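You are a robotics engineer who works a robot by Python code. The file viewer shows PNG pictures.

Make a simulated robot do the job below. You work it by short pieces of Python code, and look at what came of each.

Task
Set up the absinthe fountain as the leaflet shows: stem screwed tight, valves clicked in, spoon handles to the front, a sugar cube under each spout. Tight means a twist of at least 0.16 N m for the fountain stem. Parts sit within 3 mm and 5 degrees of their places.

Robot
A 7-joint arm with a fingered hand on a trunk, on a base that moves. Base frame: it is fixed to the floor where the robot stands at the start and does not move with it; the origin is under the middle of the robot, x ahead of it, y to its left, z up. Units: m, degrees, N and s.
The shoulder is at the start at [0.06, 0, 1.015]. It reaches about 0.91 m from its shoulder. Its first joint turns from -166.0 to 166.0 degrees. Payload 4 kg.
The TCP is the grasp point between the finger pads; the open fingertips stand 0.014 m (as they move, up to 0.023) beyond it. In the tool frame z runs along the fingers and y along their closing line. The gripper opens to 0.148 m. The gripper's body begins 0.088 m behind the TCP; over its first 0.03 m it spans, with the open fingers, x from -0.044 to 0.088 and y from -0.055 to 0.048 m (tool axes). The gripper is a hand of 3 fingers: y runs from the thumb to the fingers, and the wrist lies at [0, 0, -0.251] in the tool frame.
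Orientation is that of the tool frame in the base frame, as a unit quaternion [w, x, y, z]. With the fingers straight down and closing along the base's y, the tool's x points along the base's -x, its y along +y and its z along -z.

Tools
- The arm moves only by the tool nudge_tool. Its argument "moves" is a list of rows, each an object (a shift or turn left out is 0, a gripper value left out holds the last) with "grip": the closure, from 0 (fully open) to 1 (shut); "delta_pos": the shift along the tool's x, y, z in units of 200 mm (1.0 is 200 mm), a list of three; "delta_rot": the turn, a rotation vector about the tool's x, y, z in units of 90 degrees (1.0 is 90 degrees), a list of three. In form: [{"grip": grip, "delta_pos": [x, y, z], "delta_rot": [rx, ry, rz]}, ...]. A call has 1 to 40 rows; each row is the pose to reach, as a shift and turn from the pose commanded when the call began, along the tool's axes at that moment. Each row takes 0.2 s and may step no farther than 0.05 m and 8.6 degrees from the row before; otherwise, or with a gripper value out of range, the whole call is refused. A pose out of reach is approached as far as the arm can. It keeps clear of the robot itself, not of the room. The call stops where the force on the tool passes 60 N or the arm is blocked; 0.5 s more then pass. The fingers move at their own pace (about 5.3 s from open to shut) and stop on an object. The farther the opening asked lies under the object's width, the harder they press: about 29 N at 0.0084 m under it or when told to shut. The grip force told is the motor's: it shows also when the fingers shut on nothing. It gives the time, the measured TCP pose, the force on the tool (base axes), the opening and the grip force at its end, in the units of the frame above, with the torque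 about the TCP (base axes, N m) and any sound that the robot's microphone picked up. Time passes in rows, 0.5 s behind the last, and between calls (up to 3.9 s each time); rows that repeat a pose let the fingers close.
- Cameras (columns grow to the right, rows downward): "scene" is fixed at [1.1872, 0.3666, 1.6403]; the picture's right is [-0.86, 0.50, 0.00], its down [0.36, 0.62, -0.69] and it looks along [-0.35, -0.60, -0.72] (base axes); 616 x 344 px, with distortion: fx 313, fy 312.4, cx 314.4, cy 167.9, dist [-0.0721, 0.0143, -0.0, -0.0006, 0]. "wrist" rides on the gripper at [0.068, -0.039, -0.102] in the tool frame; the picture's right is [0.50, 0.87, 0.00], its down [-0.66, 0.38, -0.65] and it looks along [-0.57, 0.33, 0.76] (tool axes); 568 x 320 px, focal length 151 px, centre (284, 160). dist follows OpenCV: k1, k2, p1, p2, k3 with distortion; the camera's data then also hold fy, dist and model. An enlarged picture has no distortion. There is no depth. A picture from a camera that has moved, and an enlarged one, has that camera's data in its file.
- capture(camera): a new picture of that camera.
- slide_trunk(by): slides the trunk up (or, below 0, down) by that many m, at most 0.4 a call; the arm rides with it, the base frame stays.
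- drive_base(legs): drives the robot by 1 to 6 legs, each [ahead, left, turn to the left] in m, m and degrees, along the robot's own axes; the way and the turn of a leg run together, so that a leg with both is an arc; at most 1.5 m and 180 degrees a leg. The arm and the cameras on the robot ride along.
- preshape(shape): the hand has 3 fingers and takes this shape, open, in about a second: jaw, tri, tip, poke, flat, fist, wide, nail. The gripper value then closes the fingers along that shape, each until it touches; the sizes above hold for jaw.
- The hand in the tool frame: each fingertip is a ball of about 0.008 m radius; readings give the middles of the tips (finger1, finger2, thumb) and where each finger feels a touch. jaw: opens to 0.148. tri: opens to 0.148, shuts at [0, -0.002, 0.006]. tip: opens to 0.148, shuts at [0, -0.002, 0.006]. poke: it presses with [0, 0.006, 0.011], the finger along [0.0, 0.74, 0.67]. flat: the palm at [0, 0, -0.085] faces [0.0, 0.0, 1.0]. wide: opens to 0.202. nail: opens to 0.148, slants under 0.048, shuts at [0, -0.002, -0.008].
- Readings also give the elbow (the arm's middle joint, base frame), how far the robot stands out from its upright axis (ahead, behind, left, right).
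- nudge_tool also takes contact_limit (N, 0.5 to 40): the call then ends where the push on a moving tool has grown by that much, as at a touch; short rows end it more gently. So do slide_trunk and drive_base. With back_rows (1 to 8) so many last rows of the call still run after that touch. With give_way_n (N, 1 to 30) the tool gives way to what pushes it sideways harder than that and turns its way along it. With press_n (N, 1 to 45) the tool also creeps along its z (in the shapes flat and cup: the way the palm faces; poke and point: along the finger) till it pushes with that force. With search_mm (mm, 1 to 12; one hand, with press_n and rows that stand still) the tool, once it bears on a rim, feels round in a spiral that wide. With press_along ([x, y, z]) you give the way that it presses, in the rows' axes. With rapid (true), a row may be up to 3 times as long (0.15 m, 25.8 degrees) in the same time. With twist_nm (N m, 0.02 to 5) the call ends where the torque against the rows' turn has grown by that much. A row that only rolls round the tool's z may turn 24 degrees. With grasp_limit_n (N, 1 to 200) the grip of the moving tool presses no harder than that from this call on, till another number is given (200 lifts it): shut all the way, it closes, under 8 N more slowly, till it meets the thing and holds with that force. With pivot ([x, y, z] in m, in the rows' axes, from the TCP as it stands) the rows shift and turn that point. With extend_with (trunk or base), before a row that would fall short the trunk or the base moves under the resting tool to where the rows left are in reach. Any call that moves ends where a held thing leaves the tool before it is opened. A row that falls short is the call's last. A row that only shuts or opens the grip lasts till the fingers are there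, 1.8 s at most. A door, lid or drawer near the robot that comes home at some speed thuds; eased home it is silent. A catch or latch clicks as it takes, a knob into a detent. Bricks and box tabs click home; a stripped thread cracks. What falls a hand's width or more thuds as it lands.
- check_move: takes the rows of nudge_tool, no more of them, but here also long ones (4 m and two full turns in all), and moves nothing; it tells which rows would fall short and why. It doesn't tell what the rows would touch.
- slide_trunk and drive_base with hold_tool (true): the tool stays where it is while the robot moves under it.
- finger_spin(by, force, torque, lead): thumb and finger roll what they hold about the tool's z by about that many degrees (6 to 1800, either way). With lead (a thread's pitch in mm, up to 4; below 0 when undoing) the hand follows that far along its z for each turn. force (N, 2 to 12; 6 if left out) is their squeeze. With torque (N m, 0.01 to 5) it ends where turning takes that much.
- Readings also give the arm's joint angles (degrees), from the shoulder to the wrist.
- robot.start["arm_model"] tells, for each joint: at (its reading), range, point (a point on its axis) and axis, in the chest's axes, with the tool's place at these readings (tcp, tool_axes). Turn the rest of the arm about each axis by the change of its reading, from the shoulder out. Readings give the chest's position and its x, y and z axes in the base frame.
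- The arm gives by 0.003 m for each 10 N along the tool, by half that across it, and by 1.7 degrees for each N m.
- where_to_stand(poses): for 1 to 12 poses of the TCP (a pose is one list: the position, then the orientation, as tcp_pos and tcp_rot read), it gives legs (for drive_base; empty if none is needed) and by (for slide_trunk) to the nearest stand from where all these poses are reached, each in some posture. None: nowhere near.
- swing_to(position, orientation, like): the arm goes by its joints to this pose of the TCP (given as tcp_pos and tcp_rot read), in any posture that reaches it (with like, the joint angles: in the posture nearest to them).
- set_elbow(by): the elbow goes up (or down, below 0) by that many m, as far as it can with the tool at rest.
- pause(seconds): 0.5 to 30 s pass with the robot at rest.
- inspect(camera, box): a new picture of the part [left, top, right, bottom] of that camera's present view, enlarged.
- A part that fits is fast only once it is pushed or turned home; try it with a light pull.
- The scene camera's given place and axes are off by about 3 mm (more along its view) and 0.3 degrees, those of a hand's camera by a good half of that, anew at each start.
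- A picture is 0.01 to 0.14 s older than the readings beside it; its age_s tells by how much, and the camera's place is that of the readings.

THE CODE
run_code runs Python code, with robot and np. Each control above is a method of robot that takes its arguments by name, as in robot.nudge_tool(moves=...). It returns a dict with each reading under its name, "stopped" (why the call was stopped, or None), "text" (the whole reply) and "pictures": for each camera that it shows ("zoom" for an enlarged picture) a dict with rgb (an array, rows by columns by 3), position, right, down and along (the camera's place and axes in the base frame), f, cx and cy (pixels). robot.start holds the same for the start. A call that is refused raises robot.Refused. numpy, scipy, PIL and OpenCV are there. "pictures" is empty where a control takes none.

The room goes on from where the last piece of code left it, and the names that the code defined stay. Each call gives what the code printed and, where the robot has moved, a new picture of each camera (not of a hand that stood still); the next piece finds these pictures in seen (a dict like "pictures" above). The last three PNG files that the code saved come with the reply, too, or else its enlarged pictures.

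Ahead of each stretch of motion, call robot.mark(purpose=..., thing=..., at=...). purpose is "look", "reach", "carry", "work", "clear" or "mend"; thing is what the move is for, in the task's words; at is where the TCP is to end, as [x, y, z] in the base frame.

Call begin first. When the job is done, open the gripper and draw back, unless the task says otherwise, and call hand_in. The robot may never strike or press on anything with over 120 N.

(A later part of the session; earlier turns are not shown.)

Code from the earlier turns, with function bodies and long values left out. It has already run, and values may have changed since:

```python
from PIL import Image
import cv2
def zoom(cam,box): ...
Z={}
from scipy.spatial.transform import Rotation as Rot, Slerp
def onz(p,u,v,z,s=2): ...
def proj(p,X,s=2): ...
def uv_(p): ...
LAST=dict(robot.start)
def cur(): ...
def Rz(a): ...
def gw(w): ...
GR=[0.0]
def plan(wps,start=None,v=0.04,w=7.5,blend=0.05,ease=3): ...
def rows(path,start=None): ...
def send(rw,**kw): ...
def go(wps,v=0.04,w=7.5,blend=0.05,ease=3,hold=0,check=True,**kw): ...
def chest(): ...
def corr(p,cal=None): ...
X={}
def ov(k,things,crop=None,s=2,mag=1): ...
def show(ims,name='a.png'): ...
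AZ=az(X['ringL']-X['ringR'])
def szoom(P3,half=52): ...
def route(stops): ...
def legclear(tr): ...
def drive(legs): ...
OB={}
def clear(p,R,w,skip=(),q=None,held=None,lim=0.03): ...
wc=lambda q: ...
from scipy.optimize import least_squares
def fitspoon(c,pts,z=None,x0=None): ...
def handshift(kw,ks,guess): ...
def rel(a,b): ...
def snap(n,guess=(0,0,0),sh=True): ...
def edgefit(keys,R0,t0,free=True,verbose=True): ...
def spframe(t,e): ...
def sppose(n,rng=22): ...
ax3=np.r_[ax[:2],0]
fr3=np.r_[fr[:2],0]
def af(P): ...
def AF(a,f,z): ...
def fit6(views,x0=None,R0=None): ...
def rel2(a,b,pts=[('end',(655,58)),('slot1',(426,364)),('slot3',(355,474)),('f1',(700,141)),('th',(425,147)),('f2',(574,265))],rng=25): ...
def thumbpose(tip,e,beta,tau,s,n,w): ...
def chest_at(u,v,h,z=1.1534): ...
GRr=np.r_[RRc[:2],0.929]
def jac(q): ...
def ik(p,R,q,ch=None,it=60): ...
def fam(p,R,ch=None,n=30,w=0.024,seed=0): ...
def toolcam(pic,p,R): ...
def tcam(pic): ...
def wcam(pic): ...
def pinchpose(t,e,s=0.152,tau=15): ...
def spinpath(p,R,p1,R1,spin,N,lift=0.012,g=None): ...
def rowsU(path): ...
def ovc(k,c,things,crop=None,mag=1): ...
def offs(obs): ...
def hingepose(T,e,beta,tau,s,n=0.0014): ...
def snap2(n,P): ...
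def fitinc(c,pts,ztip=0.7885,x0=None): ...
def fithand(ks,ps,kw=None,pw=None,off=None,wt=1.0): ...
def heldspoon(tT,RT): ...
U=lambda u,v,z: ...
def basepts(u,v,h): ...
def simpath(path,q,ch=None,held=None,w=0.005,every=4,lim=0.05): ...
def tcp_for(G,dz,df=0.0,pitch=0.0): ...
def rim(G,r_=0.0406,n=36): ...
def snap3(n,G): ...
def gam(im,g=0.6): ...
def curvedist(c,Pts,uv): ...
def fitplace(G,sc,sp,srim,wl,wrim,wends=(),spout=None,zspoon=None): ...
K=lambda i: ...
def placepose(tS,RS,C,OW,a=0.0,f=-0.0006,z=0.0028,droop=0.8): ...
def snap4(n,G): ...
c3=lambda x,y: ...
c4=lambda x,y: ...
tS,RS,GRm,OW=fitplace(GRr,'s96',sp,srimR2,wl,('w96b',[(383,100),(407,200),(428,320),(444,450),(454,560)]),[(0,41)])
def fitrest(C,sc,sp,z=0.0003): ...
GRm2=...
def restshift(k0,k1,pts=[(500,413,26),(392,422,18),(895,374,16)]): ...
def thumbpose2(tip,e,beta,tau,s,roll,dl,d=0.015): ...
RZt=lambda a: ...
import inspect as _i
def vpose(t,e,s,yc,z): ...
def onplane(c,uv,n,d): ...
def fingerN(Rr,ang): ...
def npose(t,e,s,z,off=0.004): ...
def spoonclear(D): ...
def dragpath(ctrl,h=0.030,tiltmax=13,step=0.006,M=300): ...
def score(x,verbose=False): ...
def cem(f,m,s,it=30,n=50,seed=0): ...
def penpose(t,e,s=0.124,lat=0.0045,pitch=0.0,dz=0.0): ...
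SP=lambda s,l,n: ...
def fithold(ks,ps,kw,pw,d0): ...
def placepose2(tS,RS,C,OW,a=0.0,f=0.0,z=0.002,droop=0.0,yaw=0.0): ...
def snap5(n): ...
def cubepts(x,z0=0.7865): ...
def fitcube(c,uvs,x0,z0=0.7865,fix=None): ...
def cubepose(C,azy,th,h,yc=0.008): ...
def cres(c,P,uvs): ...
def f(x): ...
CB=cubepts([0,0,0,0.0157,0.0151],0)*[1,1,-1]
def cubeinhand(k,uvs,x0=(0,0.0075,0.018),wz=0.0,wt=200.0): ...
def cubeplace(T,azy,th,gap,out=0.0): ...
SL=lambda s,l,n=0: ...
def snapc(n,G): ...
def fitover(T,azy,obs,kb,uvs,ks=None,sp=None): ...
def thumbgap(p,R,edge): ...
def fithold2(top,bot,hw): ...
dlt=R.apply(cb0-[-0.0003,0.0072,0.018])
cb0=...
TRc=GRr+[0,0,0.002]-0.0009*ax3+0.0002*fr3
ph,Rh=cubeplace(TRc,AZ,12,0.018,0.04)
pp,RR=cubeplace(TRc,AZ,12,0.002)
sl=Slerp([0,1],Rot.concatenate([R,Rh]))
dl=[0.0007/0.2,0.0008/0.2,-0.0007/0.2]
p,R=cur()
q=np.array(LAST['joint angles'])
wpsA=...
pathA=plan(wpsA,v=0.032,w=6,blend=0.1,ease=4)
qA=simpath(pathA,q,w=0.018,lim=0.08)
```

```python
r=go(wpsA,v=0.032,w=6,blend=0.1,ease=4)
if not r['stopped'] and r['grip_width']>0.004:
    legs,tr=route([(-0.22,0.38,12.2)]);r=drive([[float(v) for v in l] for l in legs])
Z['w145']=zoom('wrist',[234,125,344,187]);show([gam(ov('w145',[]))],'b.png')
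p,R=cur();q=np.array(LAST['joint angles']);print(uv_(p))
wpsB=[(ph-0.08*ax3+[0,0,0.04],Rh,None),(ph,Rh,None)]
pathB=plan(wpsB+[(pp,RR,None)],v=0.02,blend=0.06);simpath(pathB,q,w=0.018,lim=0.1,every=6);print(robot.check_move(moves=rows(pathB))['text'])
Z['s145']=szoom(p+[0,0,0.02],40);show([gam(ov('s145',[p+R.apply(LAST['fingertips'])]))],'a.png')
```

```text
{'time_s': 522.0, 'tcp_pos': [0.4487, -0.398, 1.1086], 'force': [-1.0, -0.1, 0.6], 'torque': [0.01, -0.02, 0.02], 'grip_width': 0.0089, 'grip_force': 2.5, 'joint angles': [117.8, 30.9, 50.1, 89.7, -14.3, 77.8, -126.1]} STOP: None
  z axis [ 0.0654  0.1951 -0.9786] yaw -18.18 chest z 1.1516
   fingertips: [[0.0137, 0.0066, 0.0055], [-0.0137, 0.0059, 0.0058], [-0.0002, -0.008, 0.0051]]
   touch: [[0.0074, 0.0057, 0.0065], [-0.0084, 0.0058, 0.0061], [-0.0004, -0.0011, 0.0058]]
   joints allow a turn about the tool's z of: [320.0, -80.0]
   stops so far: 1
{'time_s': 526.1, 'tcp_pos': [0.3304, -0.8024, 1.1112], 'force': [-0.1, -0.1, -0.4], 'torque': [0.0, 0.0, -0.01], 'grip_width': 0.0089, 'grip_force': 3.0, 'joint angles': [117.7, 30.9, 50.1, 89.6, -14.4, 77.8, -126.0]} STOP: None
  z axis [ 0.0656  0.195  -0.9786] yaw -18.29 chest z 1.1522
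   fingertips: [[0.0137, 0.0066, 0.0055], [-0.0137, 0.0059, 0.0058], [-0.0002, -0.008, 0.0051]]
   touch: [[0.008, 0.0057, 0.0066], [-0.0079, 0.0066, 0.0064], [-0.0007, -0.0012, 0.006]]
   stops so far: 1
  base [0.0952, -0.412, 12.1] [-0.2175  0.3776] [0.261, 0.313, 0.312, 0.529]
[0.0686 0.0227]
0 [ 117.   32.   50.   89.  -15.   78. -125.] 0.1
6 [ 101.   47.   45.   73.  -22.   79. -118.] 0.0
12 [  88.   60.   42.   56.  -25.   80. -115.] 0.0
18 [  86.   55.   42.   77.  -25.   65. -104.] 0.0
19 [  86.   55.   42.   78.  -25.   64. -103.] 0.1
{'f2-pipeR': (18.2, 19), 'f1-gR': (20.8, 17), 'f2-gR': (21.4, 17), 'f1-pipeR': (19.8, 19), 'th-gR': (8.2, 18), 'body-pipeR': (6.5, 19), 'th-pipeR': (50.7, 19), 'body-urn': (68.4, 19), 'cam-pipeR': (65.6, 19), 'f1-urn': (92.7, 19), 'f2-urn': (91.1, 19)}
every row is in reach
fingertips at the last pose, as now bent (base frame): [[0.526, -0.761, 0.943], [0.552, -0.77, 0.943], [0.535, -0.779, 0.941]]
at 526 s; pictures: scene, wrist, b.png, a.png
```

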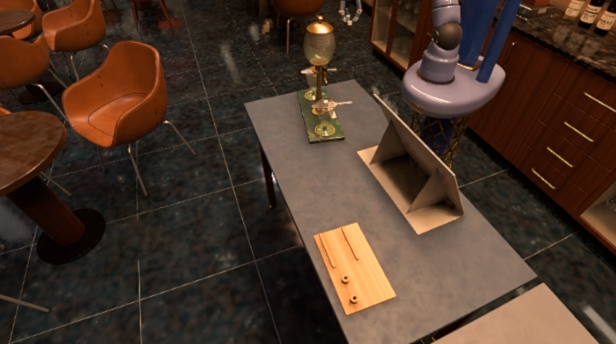

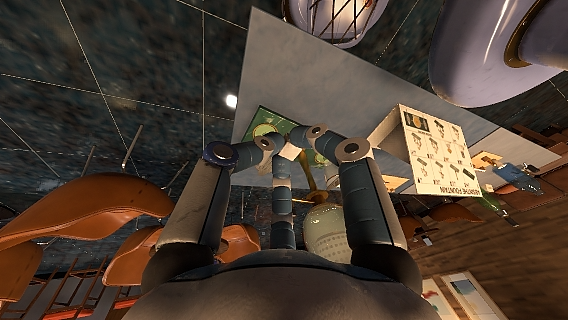

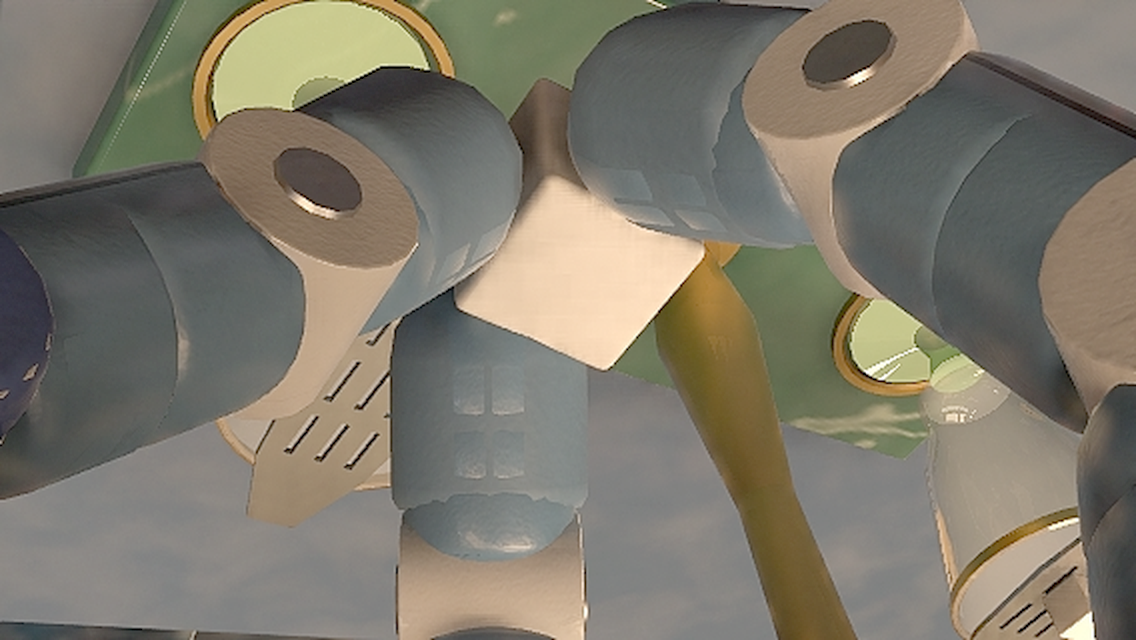

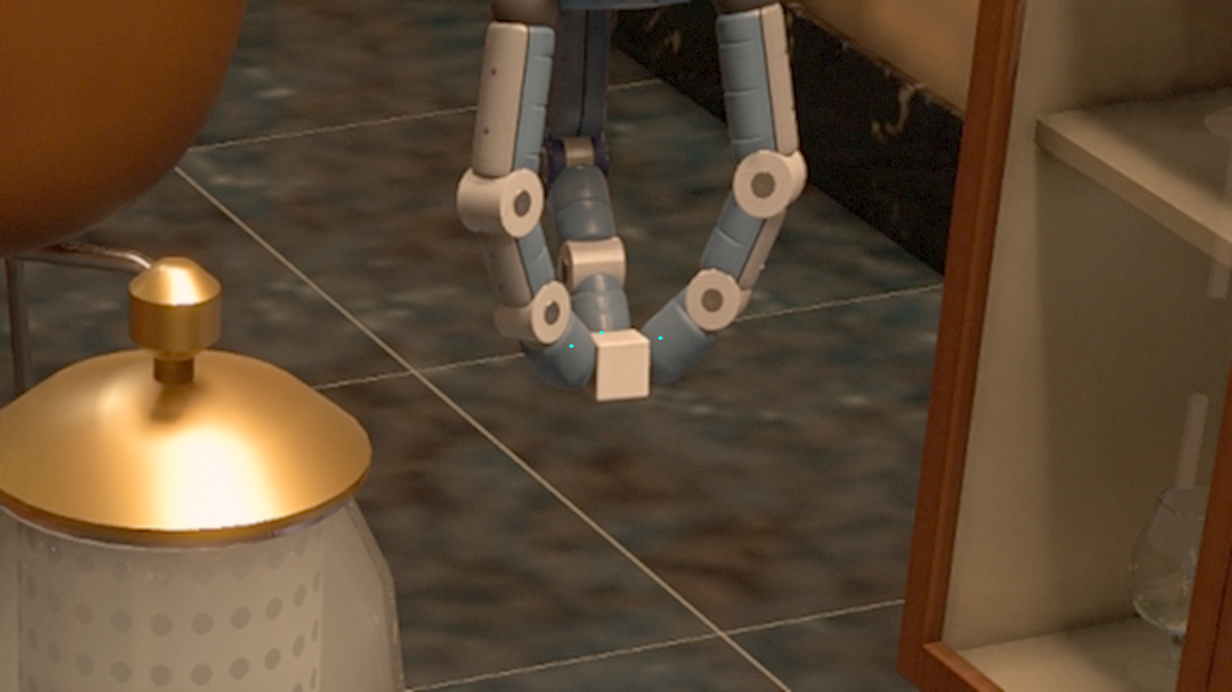

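```python
Z['leaf2']=zoom('wrist',[350,98,535,202])
cw=corr(Z['leaf2']);Q=proj(cw,np.array([U(0.21,0.935,1.042),U(0.21,0.505,1.042),U(0.062,0.505,0.78),U(0.062,0.935,0.78)]),1)
Hm=cv2.getPerspectiveTransform(Q.astype(np.float32),np.float32([[0,0],[1290,0],[1290,900],[0,900]]));Image.fromarray(cv2.warpPerspective(Z['leaf2']['rgb'],Hm,(1290,900),flags=cv2.INTER_CUBIC)).save('c.png')
ph,Rh=cubeplace(TRc+[0.001,0,0.0028],AZ,12,0.018,0.04)
r=go([(ph-0.08*ax3+[0,0,0.04],Rh,None),(ph,Rh,None)],v=0.02,blend=0.06,ease=4)
Z['s146']=szoom(GRr+[0,0,0.02],40);Z['w146b']=zoom('wrist',[234,125,344,187]);Z['w146']=zoom('wrist',[200,60,440,195])
show([gam(ov('w146',[]))],'a.png');show([gam(ov('w146b',[]))],'b.png')
```

```text
{'time_s': 530.4, 'tcp_pos': [0.5228, -0.8103, 0.9667], 'force': [-0.3, 0.3, 0.2], 'torque': [0.0, 0.01, -0.01], 'grip_width': 0.0087, 'grip_force': 2.8, 'joint angles': [87.0, 56.5, 42.1, 70.6, -25.2, 69.5, -107.7]} STOP: None
  z axis [ 0.0653  0.193  -0.979 ] yaw -18.29 chest z 1.1518
   fingertips: [[0.015, 0.0053, 0.0066], [-0.0137, 0.0059, 0.0058], [-0.0002, -0.008, 0.0051]]
   touch: [[0.0096, 0.006, 0.0063], [-0.0066, 0.0054, 0.0064], [-0.0002, -0.0011, 0.0059]]
   joints allow a turn about the tool's z of: [320.0, -80.0]
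   stops so far: 1
at 530 s; pictures: scene, wrist, c.png, a.png, b.png
```

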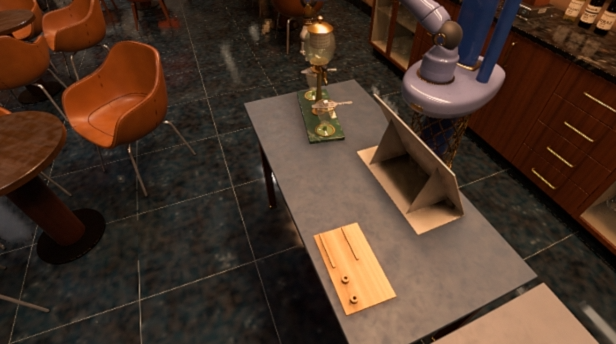

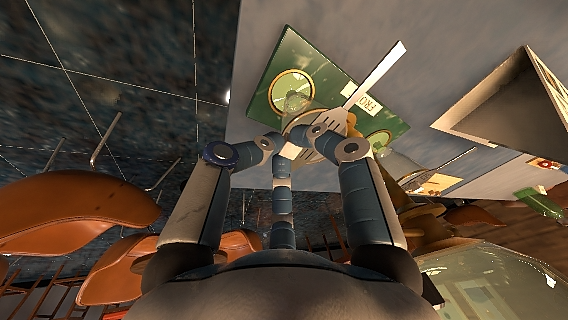

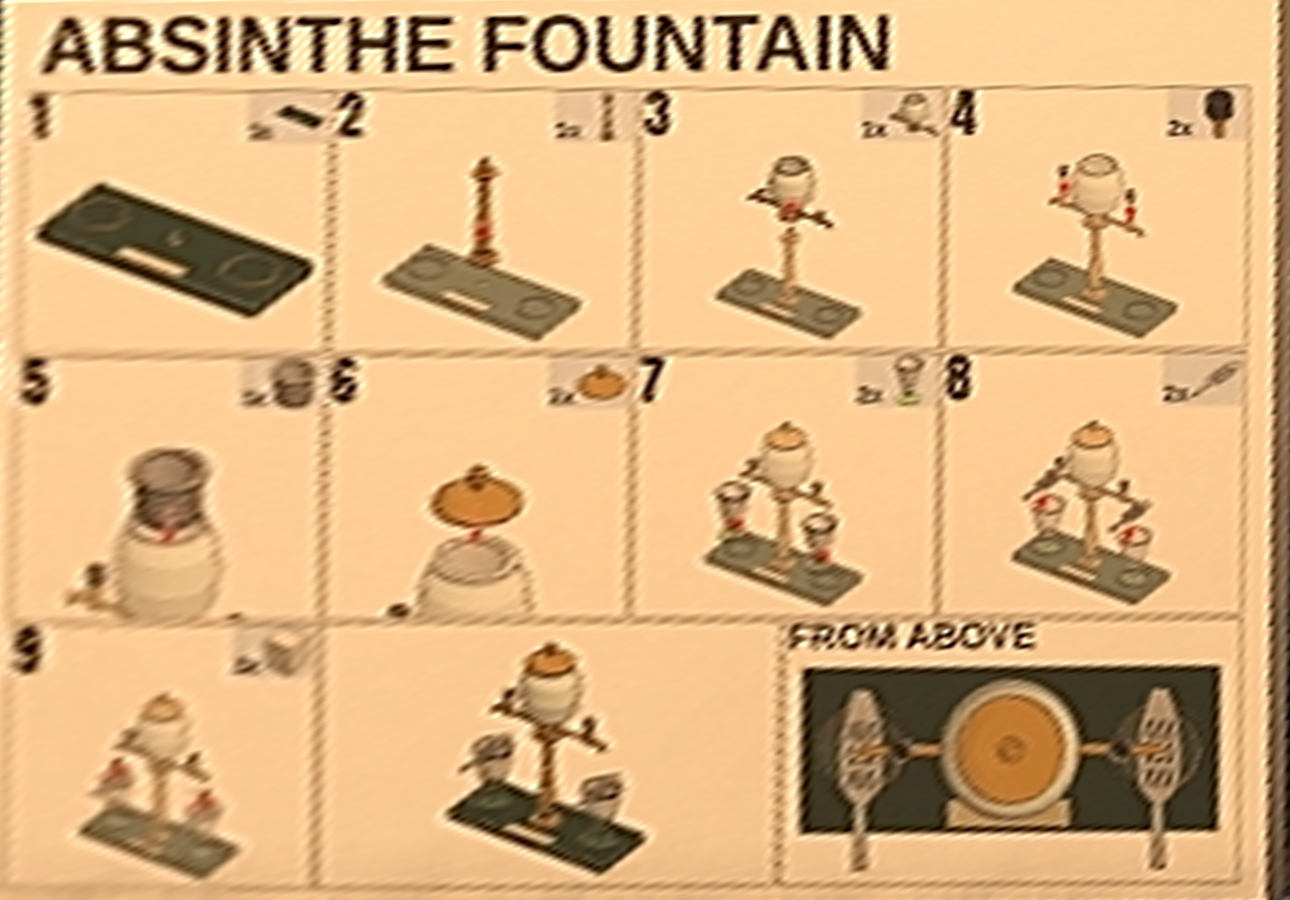

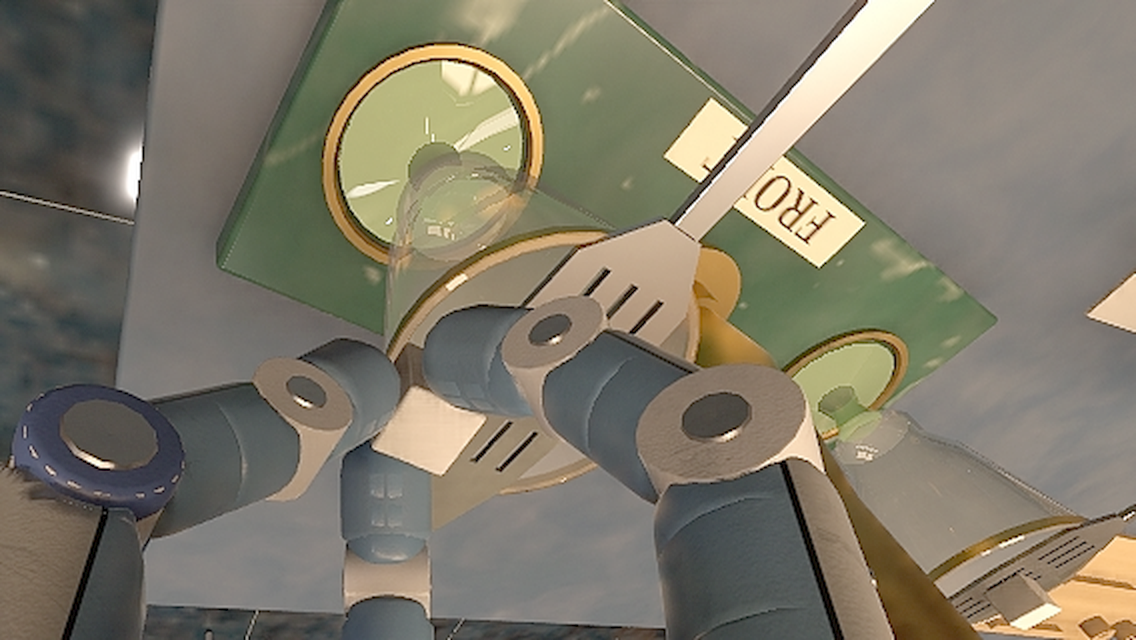

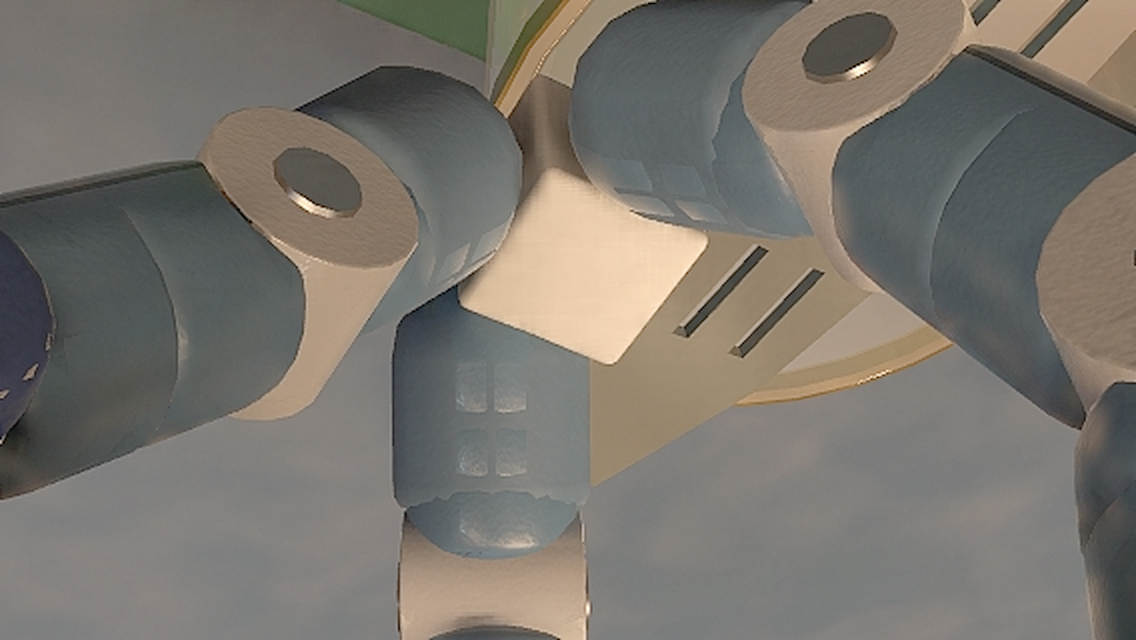

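```python
Z['w146r']=zoom('wrist',[245,66,339,119]);Z['w146h']=zoom('wrist',[270,32,450,133])
show([gam(ov('w146r',[]))],'a.png');show([gam(ov('w146h',[]))],'b.png');show([gam(ov('s146',[]))],'c.png')
print([(k,np.round(v,4)) for k,v in X.items() if np.shape(v)==(4,)])
```

```text
[('bask', array([ 0.8052, -0.7065,  0.8425,  0.0472])), ('disc0', array([ 0.3865, -0.4213,  0.989 ,  0.024 ])), ('foot0', array([ 0.3865, -0.4213,  0.7862,  0.0301])), ('foot4', array([ 0.5518, -0.6839,  0.8554,  0.0302])), ('g1foot', array([ 0.7805, -0.8287,  0.7828,  0.034 ])), ('g1rim', array([ 0.7805, -0.8287,  0.9095,  0.0406])), ('foot5', array([ 0.589 , -0.6319,  0.8407,  0.0301])), ('foot6', array([ 0.583 , -0.6331,  0.8235,  0.0301])), ('footF', array([ 0.5857, -0.634 ,  0.8062,  0.0301])), ('ringL', array([ 0.6311, -0.5066,  0.8029,  0.0415])), ('ringR', array([ 0.5401, -0.7612,  0.8029,  0.0414])), ('g2foot', array([0.7091, 0.0129, 0.7828, 0.0341])), ('g2rim', array([0.709 , 0.0129, 0.9095, 0.0406])), ('ufoot0', array([ 0.7734, -0.2684,  0.785 ,  0.0322])), ('urim0', array([ 0.7734, -0.2684,  0.9449,  0.0458])), ('knob0', array([ 0.8071, -0.5551,  0.8276,  0.011 ])), ('lid0', array([ 0.807 , -0.5551,  0.7899,  0.0487]))]
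at 530 s; pictures: a.png, b.png, c.png
```

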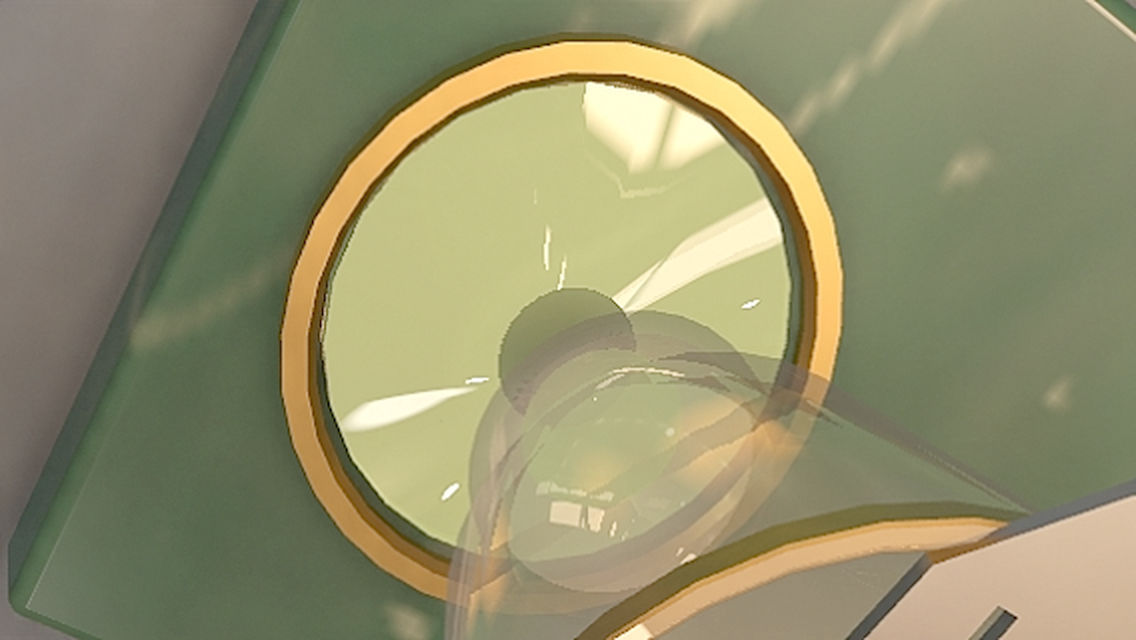

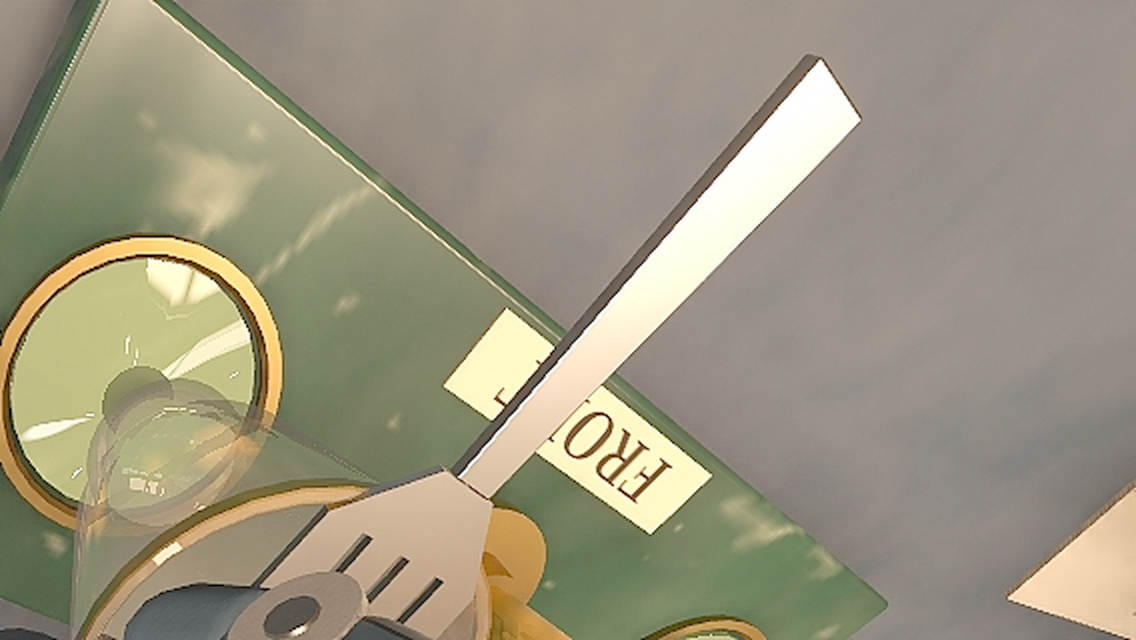

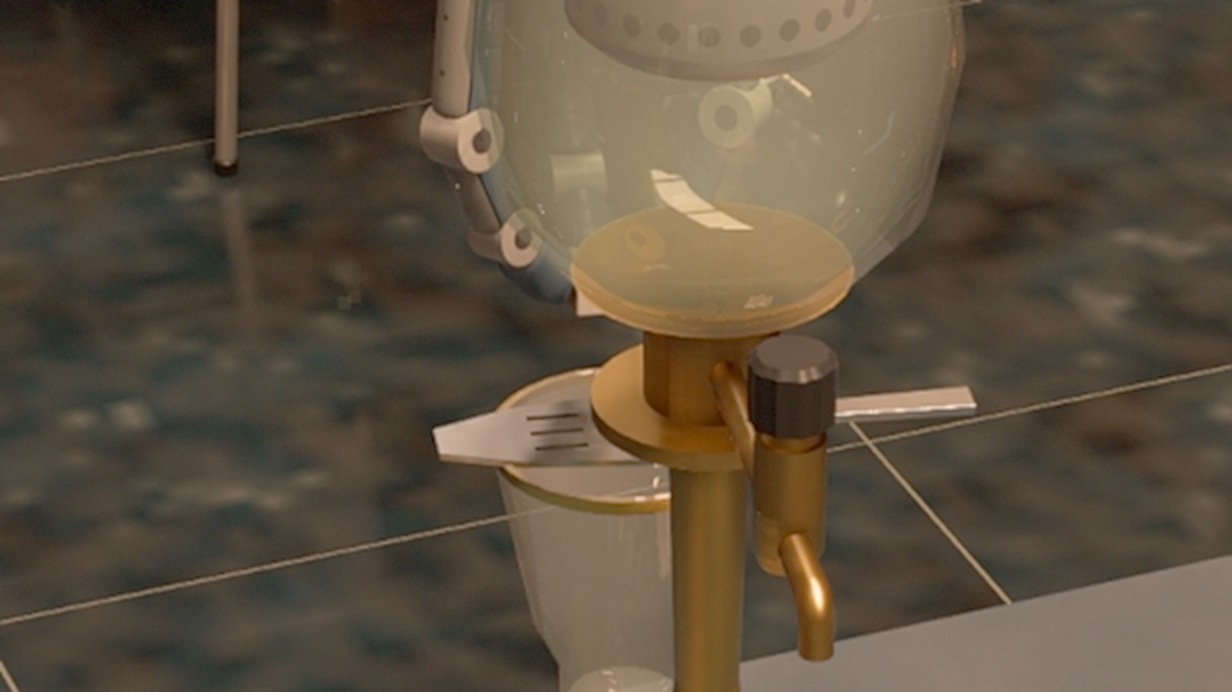

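```python
cr,chh,cb_,ca=[wcam(Z[k]) for k in ('w146r','w146h','w146b','w146')]
ro=[(600,40),(660,51),(720,73),(800,150),(838,235),(842,320),(281,370),(289,300),(318,215),(385,130),(465,75),(540,47),(295,450),(345,538),(415,590)]
ri=[(600,75),(690,96),(765,158),(815,255),(816,330),(308,370),(330,255),(410,148),(510,88),(350,505),(425,568)]
fo=[(590,82),(680,100),(745,160),(788,262),(788,335),(326,360),(340,260),(415,155),(510,96),(365,495),(435,548)]
rm=[(cr,uv) for uv in ((960,517),(880,523),(800,541),(700,582),(620,630))]+[(cb_,uv) for uv in ((780,405),(860,388),(940,352))]+[(ca,(700,340))]
spo=[(chh,(162.5,5.7,0.8),(822,57)),(chh,(162.5,-5.7,0.8),(861,119)),(chh,(102.8,6.1,0),(446,469)),(chh,(102.8,-6.1,0),(493,503)),(chh,(88.6,18.3,0),(330,510)),(chh,(88.2,9,0),(367,536)),(chh,(88.2,0,0),(404,558)),(chh,(88.2,-9,0),(440,579)),(cb_,(28.3,0,0),(679,335)),(cb_,(28.3,-9,0),(734,355)),(cb_,(44.2,0,0),(763,248)),(cb_,(44.2,-9,0),(819,271))]
def mk(x): Rs_=spframe(None,fr3)*Rot.from_euler('z',x[3]);return GRr+x[0]*ax3+x[1]*fr3+[0,0,x[2]]-Rs_.apply([0.0543,0,-0.002]),Rs_
def f(x): t,Rs_=mk(x);return np.concatenate([proj(c_,t+Rs_.apply(np.array(k)/1000))-uv for c_,k,uv in spo])
r_=least_squares(f,np.zeros(4),x_scale=0.001);xs=r_.x;print('spoon a,f,dz',(xs[:3]*1000).round(1),'yaw',np.degrees(xs[3]).round(1),'rms',np.sqrt((r_.fun**2).mean()).round(2))
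def circ(obs,z):
    P=np.array([af(onz(c_,*uv,z))-af(GRr) for c_,uv in obs]);r_=least_squares(lambda x:np.linalg.norm(P-x[:2],axis=1)-x[2],[0,0,0.04],x_scale=0.001);return (r_.x*1000).round(1),(np.sqrt((r_.fun**2).mean())*1000).round(2)
dz=xs[2]
print('ring outer',circ([(cr,u) for u in ro],0.8029+dz),'inner',circ([(cr,u) for u in ri],0.8029+dz),'foot',circ([(cr,u) for u in fo],0.8015+dz),'rim',circ(rm,0.929+dz))
cB,RcB=cubeinhand('w146b',[(0,(551,165)),(0,(710,235)),(0,(613,367)),(0,(457,303)),(1,(540,72))],(0,0.007,0.0163),1500,10)
```

```text
spoon a,f,dz [-2.6 -1.7  2.5] yaw -1.3 rms 0.93
ring outer (array([-0.1, -1.4, 41.2]), np.float64(0.13)) inner (array([-0.2, -1.4, 37.4]), np.float64(0.17)) foot (array([-1.4, -0.6, 34.6]), np.float64(0.43)) rim (array([-1.7, -0.1, 40.7]), np.float64(0.19))
bottom centre mm [-0.4  6.5 16.4] rot [ 1.7 -2.9 -0.6] rms 1.14
at 530 s; pictures: none, as the robot has not moved
```

```python
tR,RsR=mk(np.r_[xs[:2],0,xs[3]]);SR=lambda s,l,n=0:tR+RsR.apply([s/1000,l/1000,n/1000])
TRc=GRr+[0,0,0.002]-0.0010*ax3-0.0010*fr3;dR_=np.array([0,0,dz])
pp,RR=cubeplace(TRc+dR_,AZ,12,0.004);pm,_=cubeplace(TRc+dR_,AZ,12,0.0075,0.02);print(clear(pp-dR_,RR,0.018),clear(pm-dR_,RR,0.018))
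r=go([(pm,RR,None),(pp,RR,None)],v=0.004,blend=0.01,contact_limit=2)
def snapr(n):
    Z['s%d'%n]=szoom(GRr+[0,0,0.02],40);Z['w%db'%n]=zoom('wrist',[234,125,344,187]);Z['w%d'%n]=zoom('wrist',[215,14,425,132])
    show([gam(ov('s%d'%n,[],(400,200,1000,540),mag=2))],'a.png');show([gam(ov('w%d'%n,[]))],'b.png');show([gam(ov('w%db'%n,[]))],'c.png')
snapr(147);print(cur()[0]-pp)
```

```text
{'f1-pipeR': 18.5, 'f1-gR': 24.6, 'f2-pipeR': 19.2, 'f2-gR': 23.7, 'th-gR': 11.2, 'body-pipeR': 6.1} {'f1-pipeR': 26.4, 'f1-gR': 19.4, 'f2-pipeR': 27.4, 'f2-gR': 18.9, 'th-gR': 10.4, 'body-pipeR': 15.6}
{'time_s': 533.3, 'tcp_pos': [0.5388, -0.7721, 0.9519], 'force': [-0.9, -0.2, -0.2], 'torque': [0.01, 0.0, -0.03], 'grip_width': 0.0082, 'grip_force': 3.0, 'joint angles': [85.7, 54.3, 41.9, 78.1, -24.2, 63.6, -101.8]} STOP: None
  z axis [ 0.0767  0.2004 -0.9767] yaw -20.53 chest z 1.1518
   fingertips: [[0.015, 0.0053, 0.0066], [-0.0137, 0.0059, 0.0058], [-0.0002, -0.008, 0.0051]]
   touch: [[0.0079, 0.0053, 0.0061], [-0.0077, 0.0061, 0.0059], [-0.0006, -0.0008, 0.0061]]
   joints allow a turn about the tool's z of: [320.0, -90.0]
   stops so far: 1
[ 0.002  -0.0004 -0.0017]
at 533 s; pictures: scene, wrist, a.png, b.png, c.png
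```

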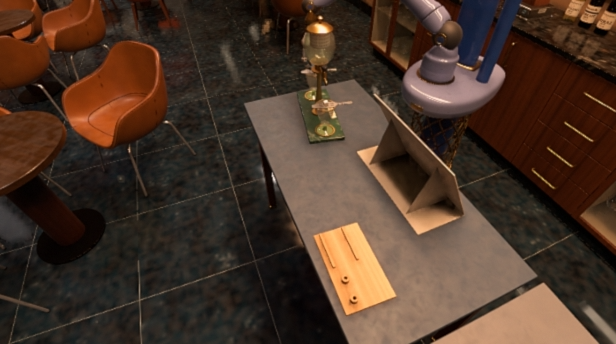

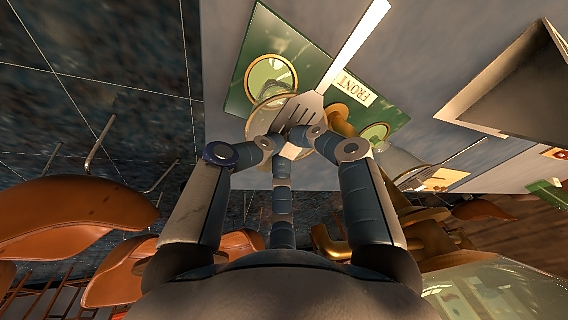

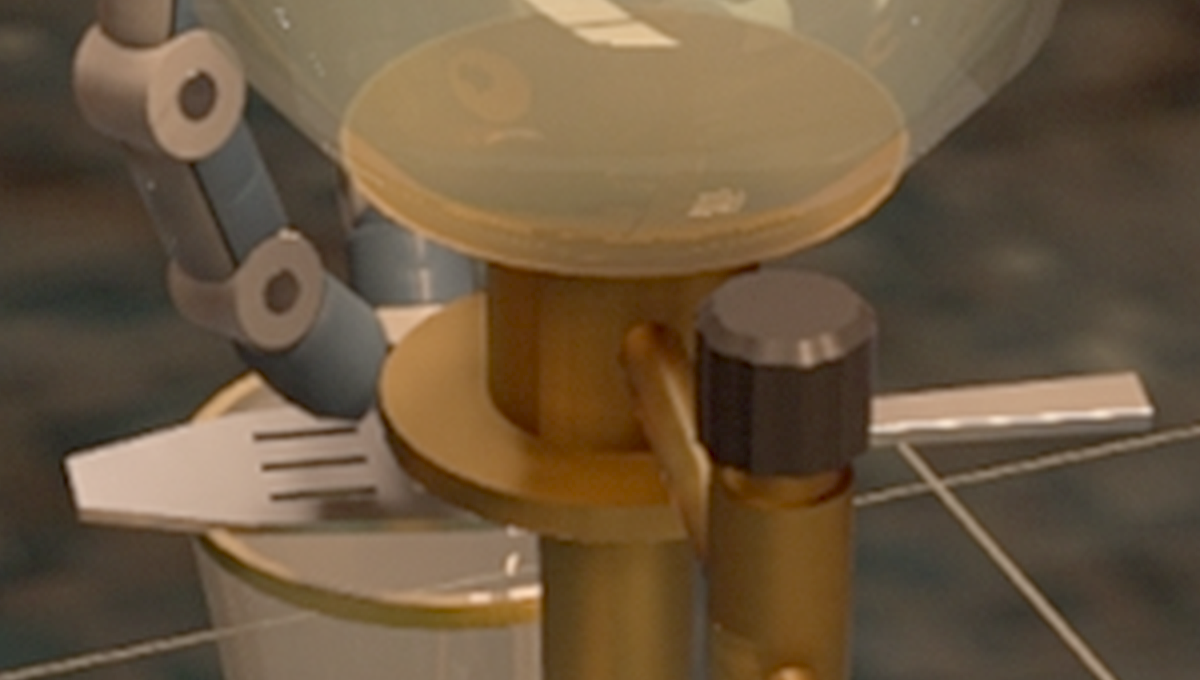

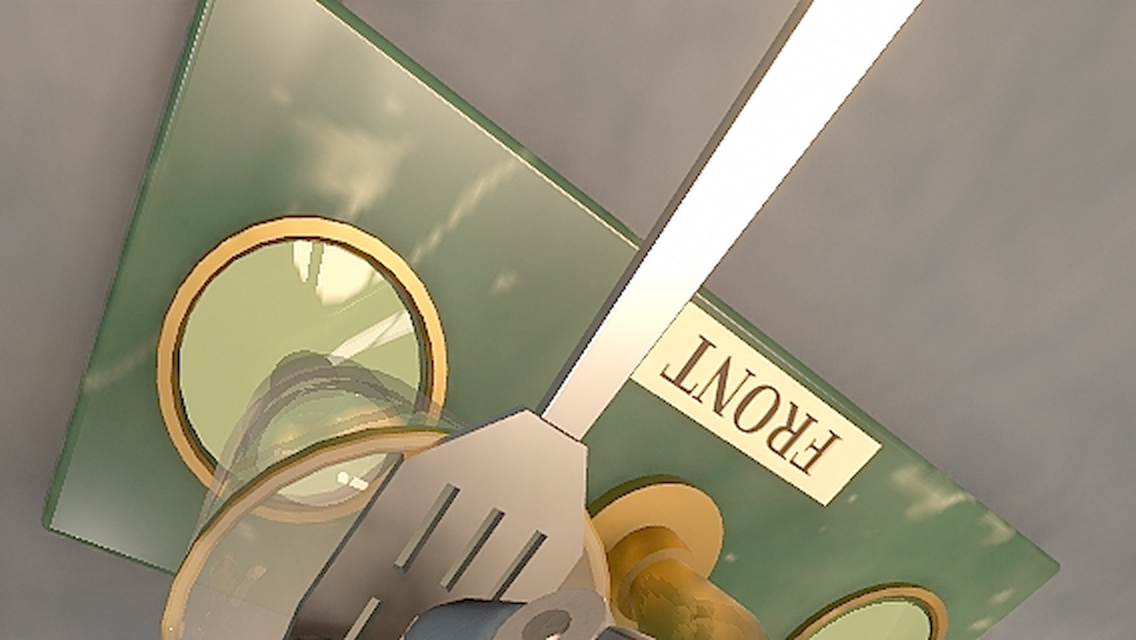

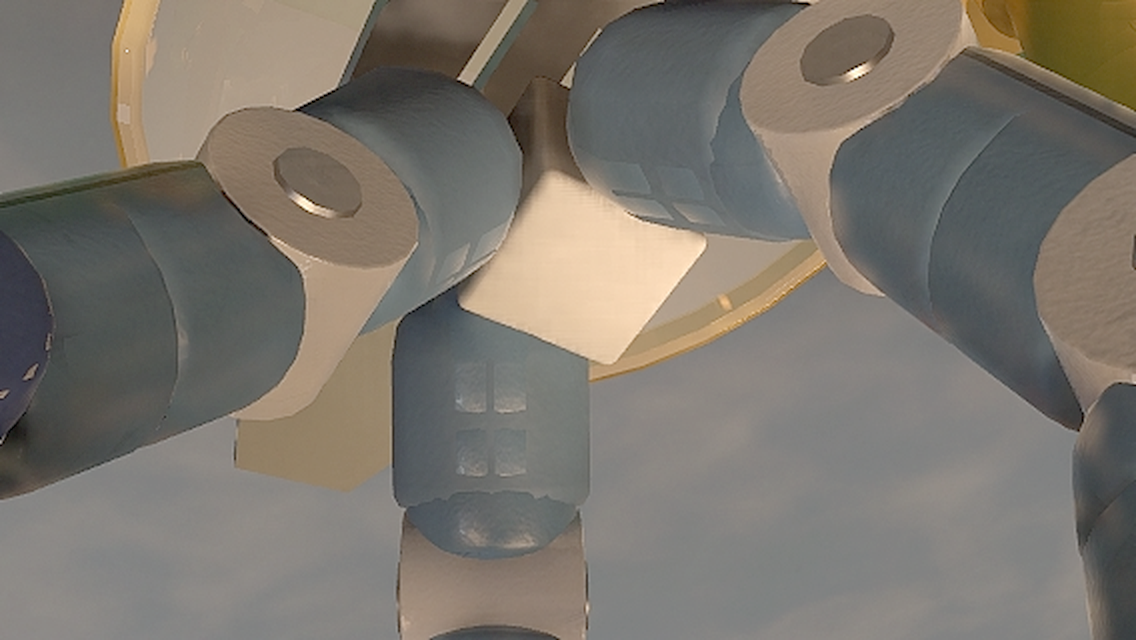

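```python
ca,cb_=wcam(Z['w147']),wcam(Z['w147b'])
obs=[(ca,SR(102.8,6.1),(527,410)),(ca,SR(102.8,-6.1),(588,447)),(ca,SR(88.6,18.3),(404,459)),(ca,SR(88.2,9),(456,487)),(ca,SR(88.2,0),(500,510)),(ca,SR(88.2,-9),(543,532)),(ca,SR(72.5,9),(399,568)),(ca,SR(72.5,0),(444,588)),(ca,SR(66,9),(377,599)),(cb_,SR(0,7),(236,467)),(cb_,SR(0,-7),(346,492))]
err,dR_=fitover(TRc,AZ,obs,'w147b',[(0,(550,166)),(0,(709,237)),(0,(612,367)),(0,(456,303)),(1,(540,73))])
p,R=cur();print('thumb over blade edge mm',thumbgap(p-dR_,R,abs(af(SR(56,20))[0])))
cs=corr(Z['s147']);print(proj(cs,p+R.apply(cB+RcB.apply(CB))-dR_)[:4]*2-[800,400],proj(cs,np.array([SR(0,7),SR(0,-7),SR(28.3,0),SR(44.2,0)]))*2-[800,400])
```

```text
offset mm [ 0.91 -0.43  0.66] rms 1.55
in hand [-0.4  6.5 16.7] [ 1.5 -2.5 -0.7] rms 1.06 | off a,f,gap mm [ 0.6 -1.   3.9] yaw -0.1
thumb over blade edge mm 3.1767925272801114
[[490.2318 337.993 ]
 [384.8683 341.4499]
 [367.2954 309.2015]
 [471.7438 305.8308]] [[ 59.1148 460.2044]
 [ 71.3616 507.0863]
 [254.0676 468.2205]
 [359.8054 459.6287]]
at 533 s; pictures: none, as the robot has not moved
```

```python
dl=-0.0006*ax3+0.0007*fr3+[0,0,-0.002]
r=send(rows([(p+dl*f,R,1.0) for f in (0.2,0.5,0.8,1)]))
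if not r['stopped'] and np.linalg.norm(cur()[0]-p-dl)<0.003:
    p,R=cur();robot.mark(purpose='clear',thing='sugar cube',at=[float(x) for x in p-0.08*ax3+[0,0,0.02]])
    r=send([dict(grip=gw(w)) for w in (0.012,0.016,0.020,0.025,0.030)])
snapr(148)
```

```text
{'time_s': 534.3, 'tcp_pos': [0.5376, -0.773, 0.9514], 'force': [0.8, -0.5, 0.0], 'torque': [-0.02, 0.0, 0.0], 'grip_width': 0.0075, 'grip_force': 3.3, 'joint angles': [85.7, 54.6, 41.8, 77.9, -24.3, 63.6, -102.0]} STOP: None
  z axis [ 0.0767  0.2004 -0.9767] yaw -20.53 chest z 1.1518
   fingertips: [[0.015, 0.0053, 0.0066], [-0.0137, 0.0059, 0.0058], [-0.0002, -0.008, 0.0051]]
   touch: [[0.0079, 0.0066, 0.006], [-0.0078, 0.0059, 0.0057], [0.0001, -0.0024, 0.006]]
   joints allow a turn about the tool's z of: [320.0, -90.0]
   stops so far: 1
{'time_s': 536.7, 'tcp_pos': [0.5376, -0.7729, 0.9514], 'force': [-0.4, -0.3, 0.5], 'torque': [-0.02, -0.02, -0.01], 'grip_width': 0.0299, 'grip_force': 0.2, 'joint angles': [85.7, 54.6, 41.8, 77.9, -24.3, 63.5, -102.0]} STOP: None
  z axis [ 0.0767  0.2004 -0.9767] yaw -20.53 chest z 1.1518
   mean force: [0.0, 0.17, 0.03]
   fingertips: [[0.0195, 0.0109, 0.0059], [-0.0203, 0.0114, 0.0063], [-0.0002, -0.0228, 0.0066]]
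   joints allow a turn about the tool's z of: [320.0, -90.0]
   stops so far: 1
at 537 s; pictures: scene, wrist, a.png, b.png, c.png
```

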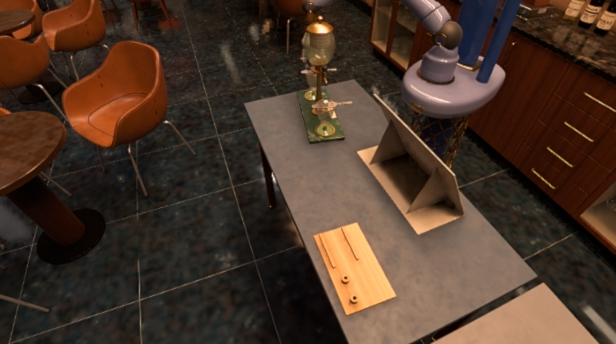

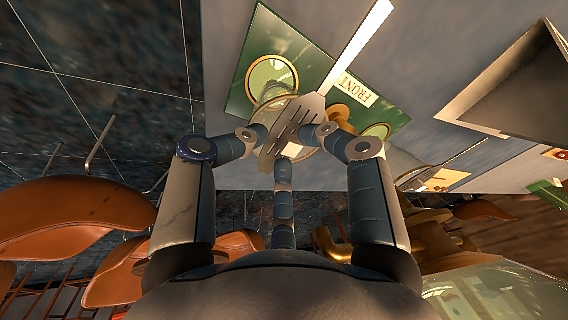

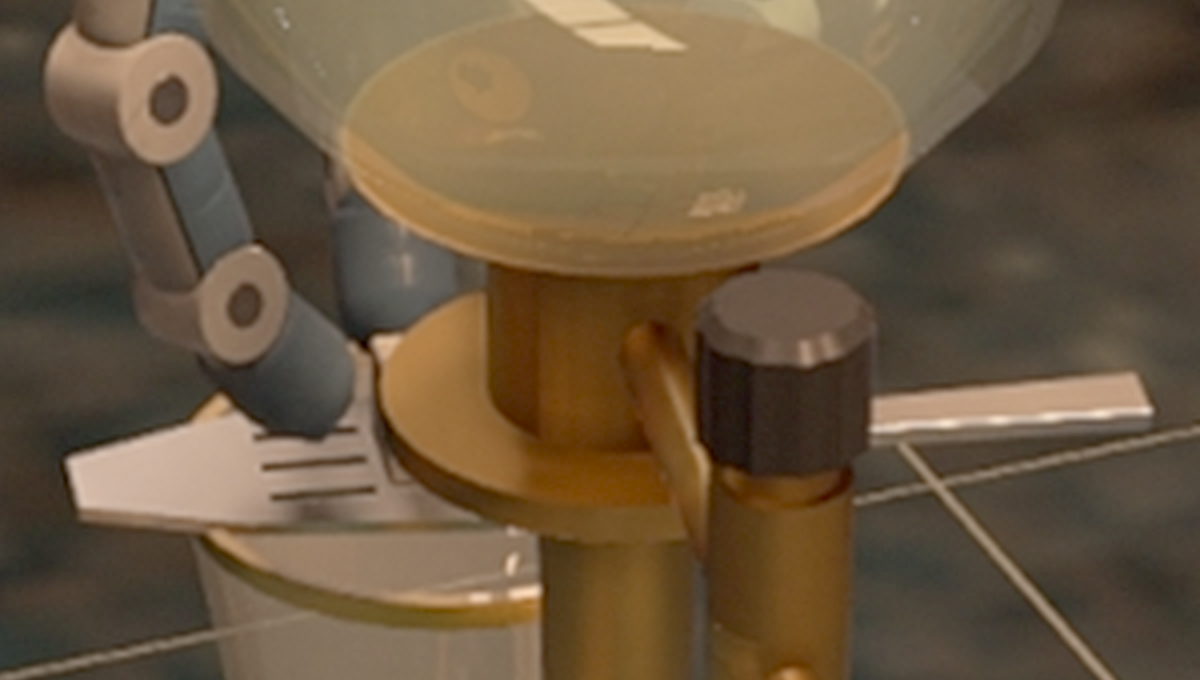

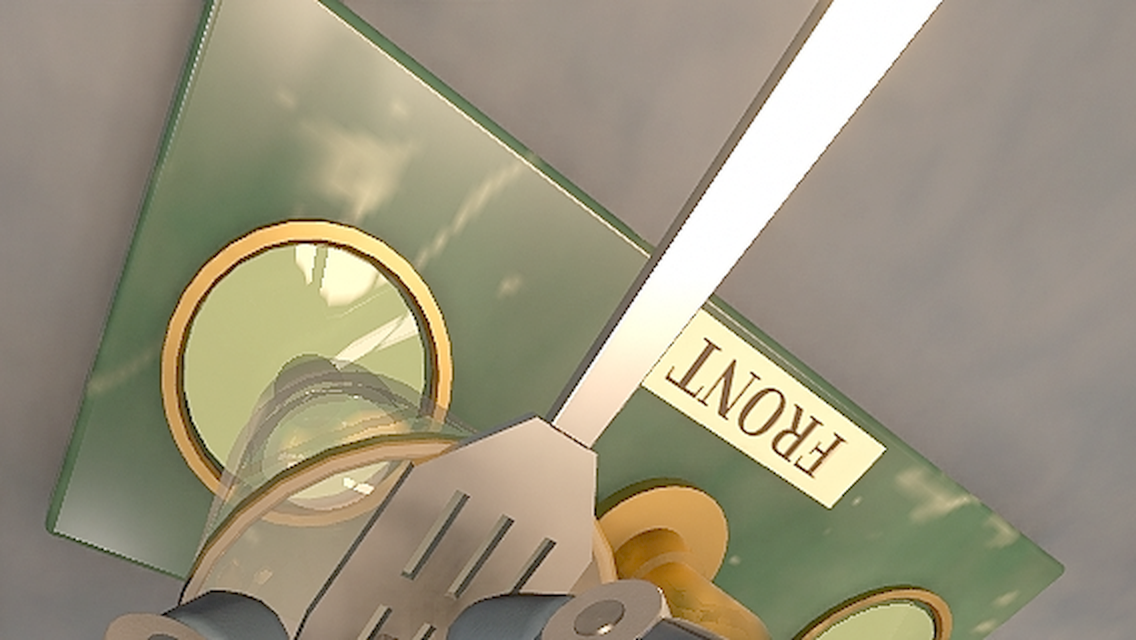

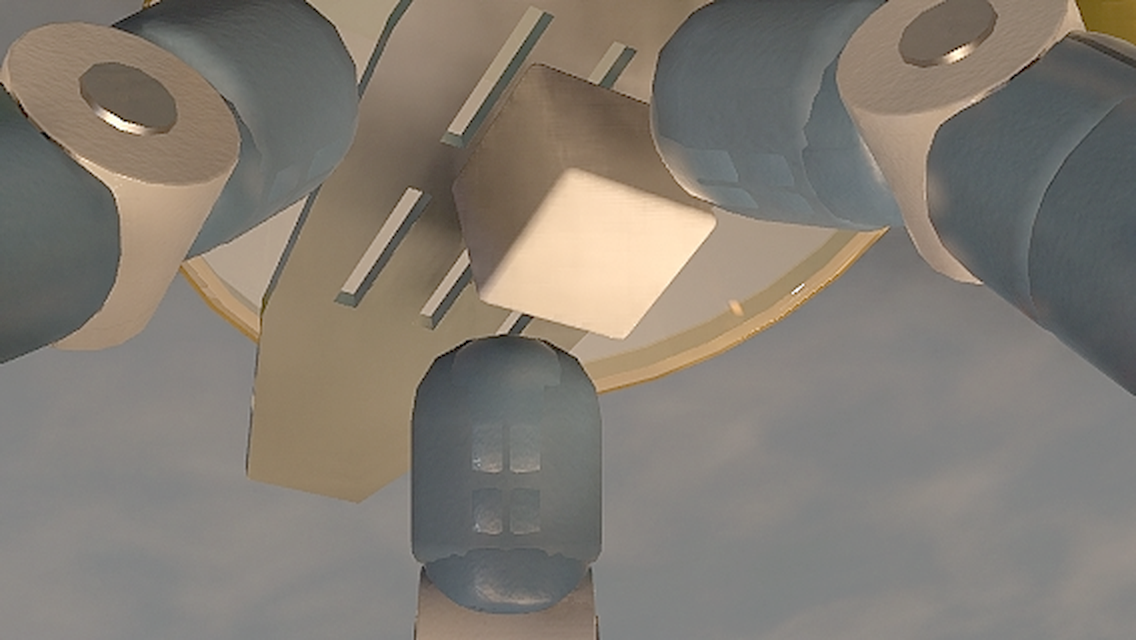

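```python
ca,cb_=wcam(Z['w148']),wcam(Z['w148b'])
obs=[(ca,SR(102.8,6.1),(536,417)),(ca,SR(102.8,-6.1),(597,455)),(ca,SR(88.6,18.3),(414,465)),(ca,SR(88.2,9),(464,494)),(ca,SR(88.2,0),(509,517)),(ca,SR(88.2,-9),(551,540)),(ca,SR(72.5,9),(407,576)),(ca,SR(72.5,0),(453,596)),(cb_,SR(66,9),(543,11)),(cb_,SR(66,0),(625,46)),(cb_,SR(50.5,9),(451,145)),(cb_,SR(44.2,9),(421,190)),(cb_,SR(28.3,9),(344,303)),(cb_,SR(28.3,0),(424,326)),(cb_,SR(0,7),(248,478)),(cb_,SR(0,-7),(359,503))]
dR_=offs(obs)
x=fitcube(dict(cb_,position=cb_['position']-dR_),[(0,(569,165)),(0,(720,217)),(0,(626,342)),(0,(476,299)),(1,(532,61)),(1,(452,187))],[GRr[0],GRr[1],AZ],0.931,[0.0157,0.0151]);cu=(af(x[:2])-af(GRr))*1000
print('cube a,f',cu.round(1),'yaw',round(x[2]-AZ,1),'vs ring',(cu-[-0.15,-1.4]).round(1),'vs rim',(cu-[-1.7,-0.1]).round(1),'vs spoon',(cu-xs[:2]*1000).round(1))
ca2=dict(ca,position=ca['position']-dR_)
print('ring in this view',circ([(ca2,u) for u in ((310,220),(365,233),(420,277),(450,345),(450,395),(162,365),(172,310),(205,262),(255,230),(172,430),(205,487))],0.8029))
Z['w148p']=zoom('wrist',[300,200,440,279]);cwp=wcam(Z['w148p']);cwp=dict(cwp,position=cwp['position']-dR_);im=gam(ov('w148p',[]))
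for u,v in proj(cwp,np.r_[OB['pipeR'][:,:3],[[x[0],x[1],1.0165]]]): cv2.circle(im,(int(u),int(v)),3,(0,255,255),-1)
show([im],'a.png')
```

```text
offset mm [0.11 0.25 1.66] rms 1.34
[ 0.5416 -0.7635 70.6713] rms 2.1
cube a,f [-1.5 -2.3] yaw 0.4 vs ring [-1.4 -0.9] vs rim [ 0.2 -2.2] vs spoon [ 1.1 -0.5]
ring in this view (array([-0.4, -1.1, 41.3]), np.float64(0.29))
at 537 s; pictures: a.png
```

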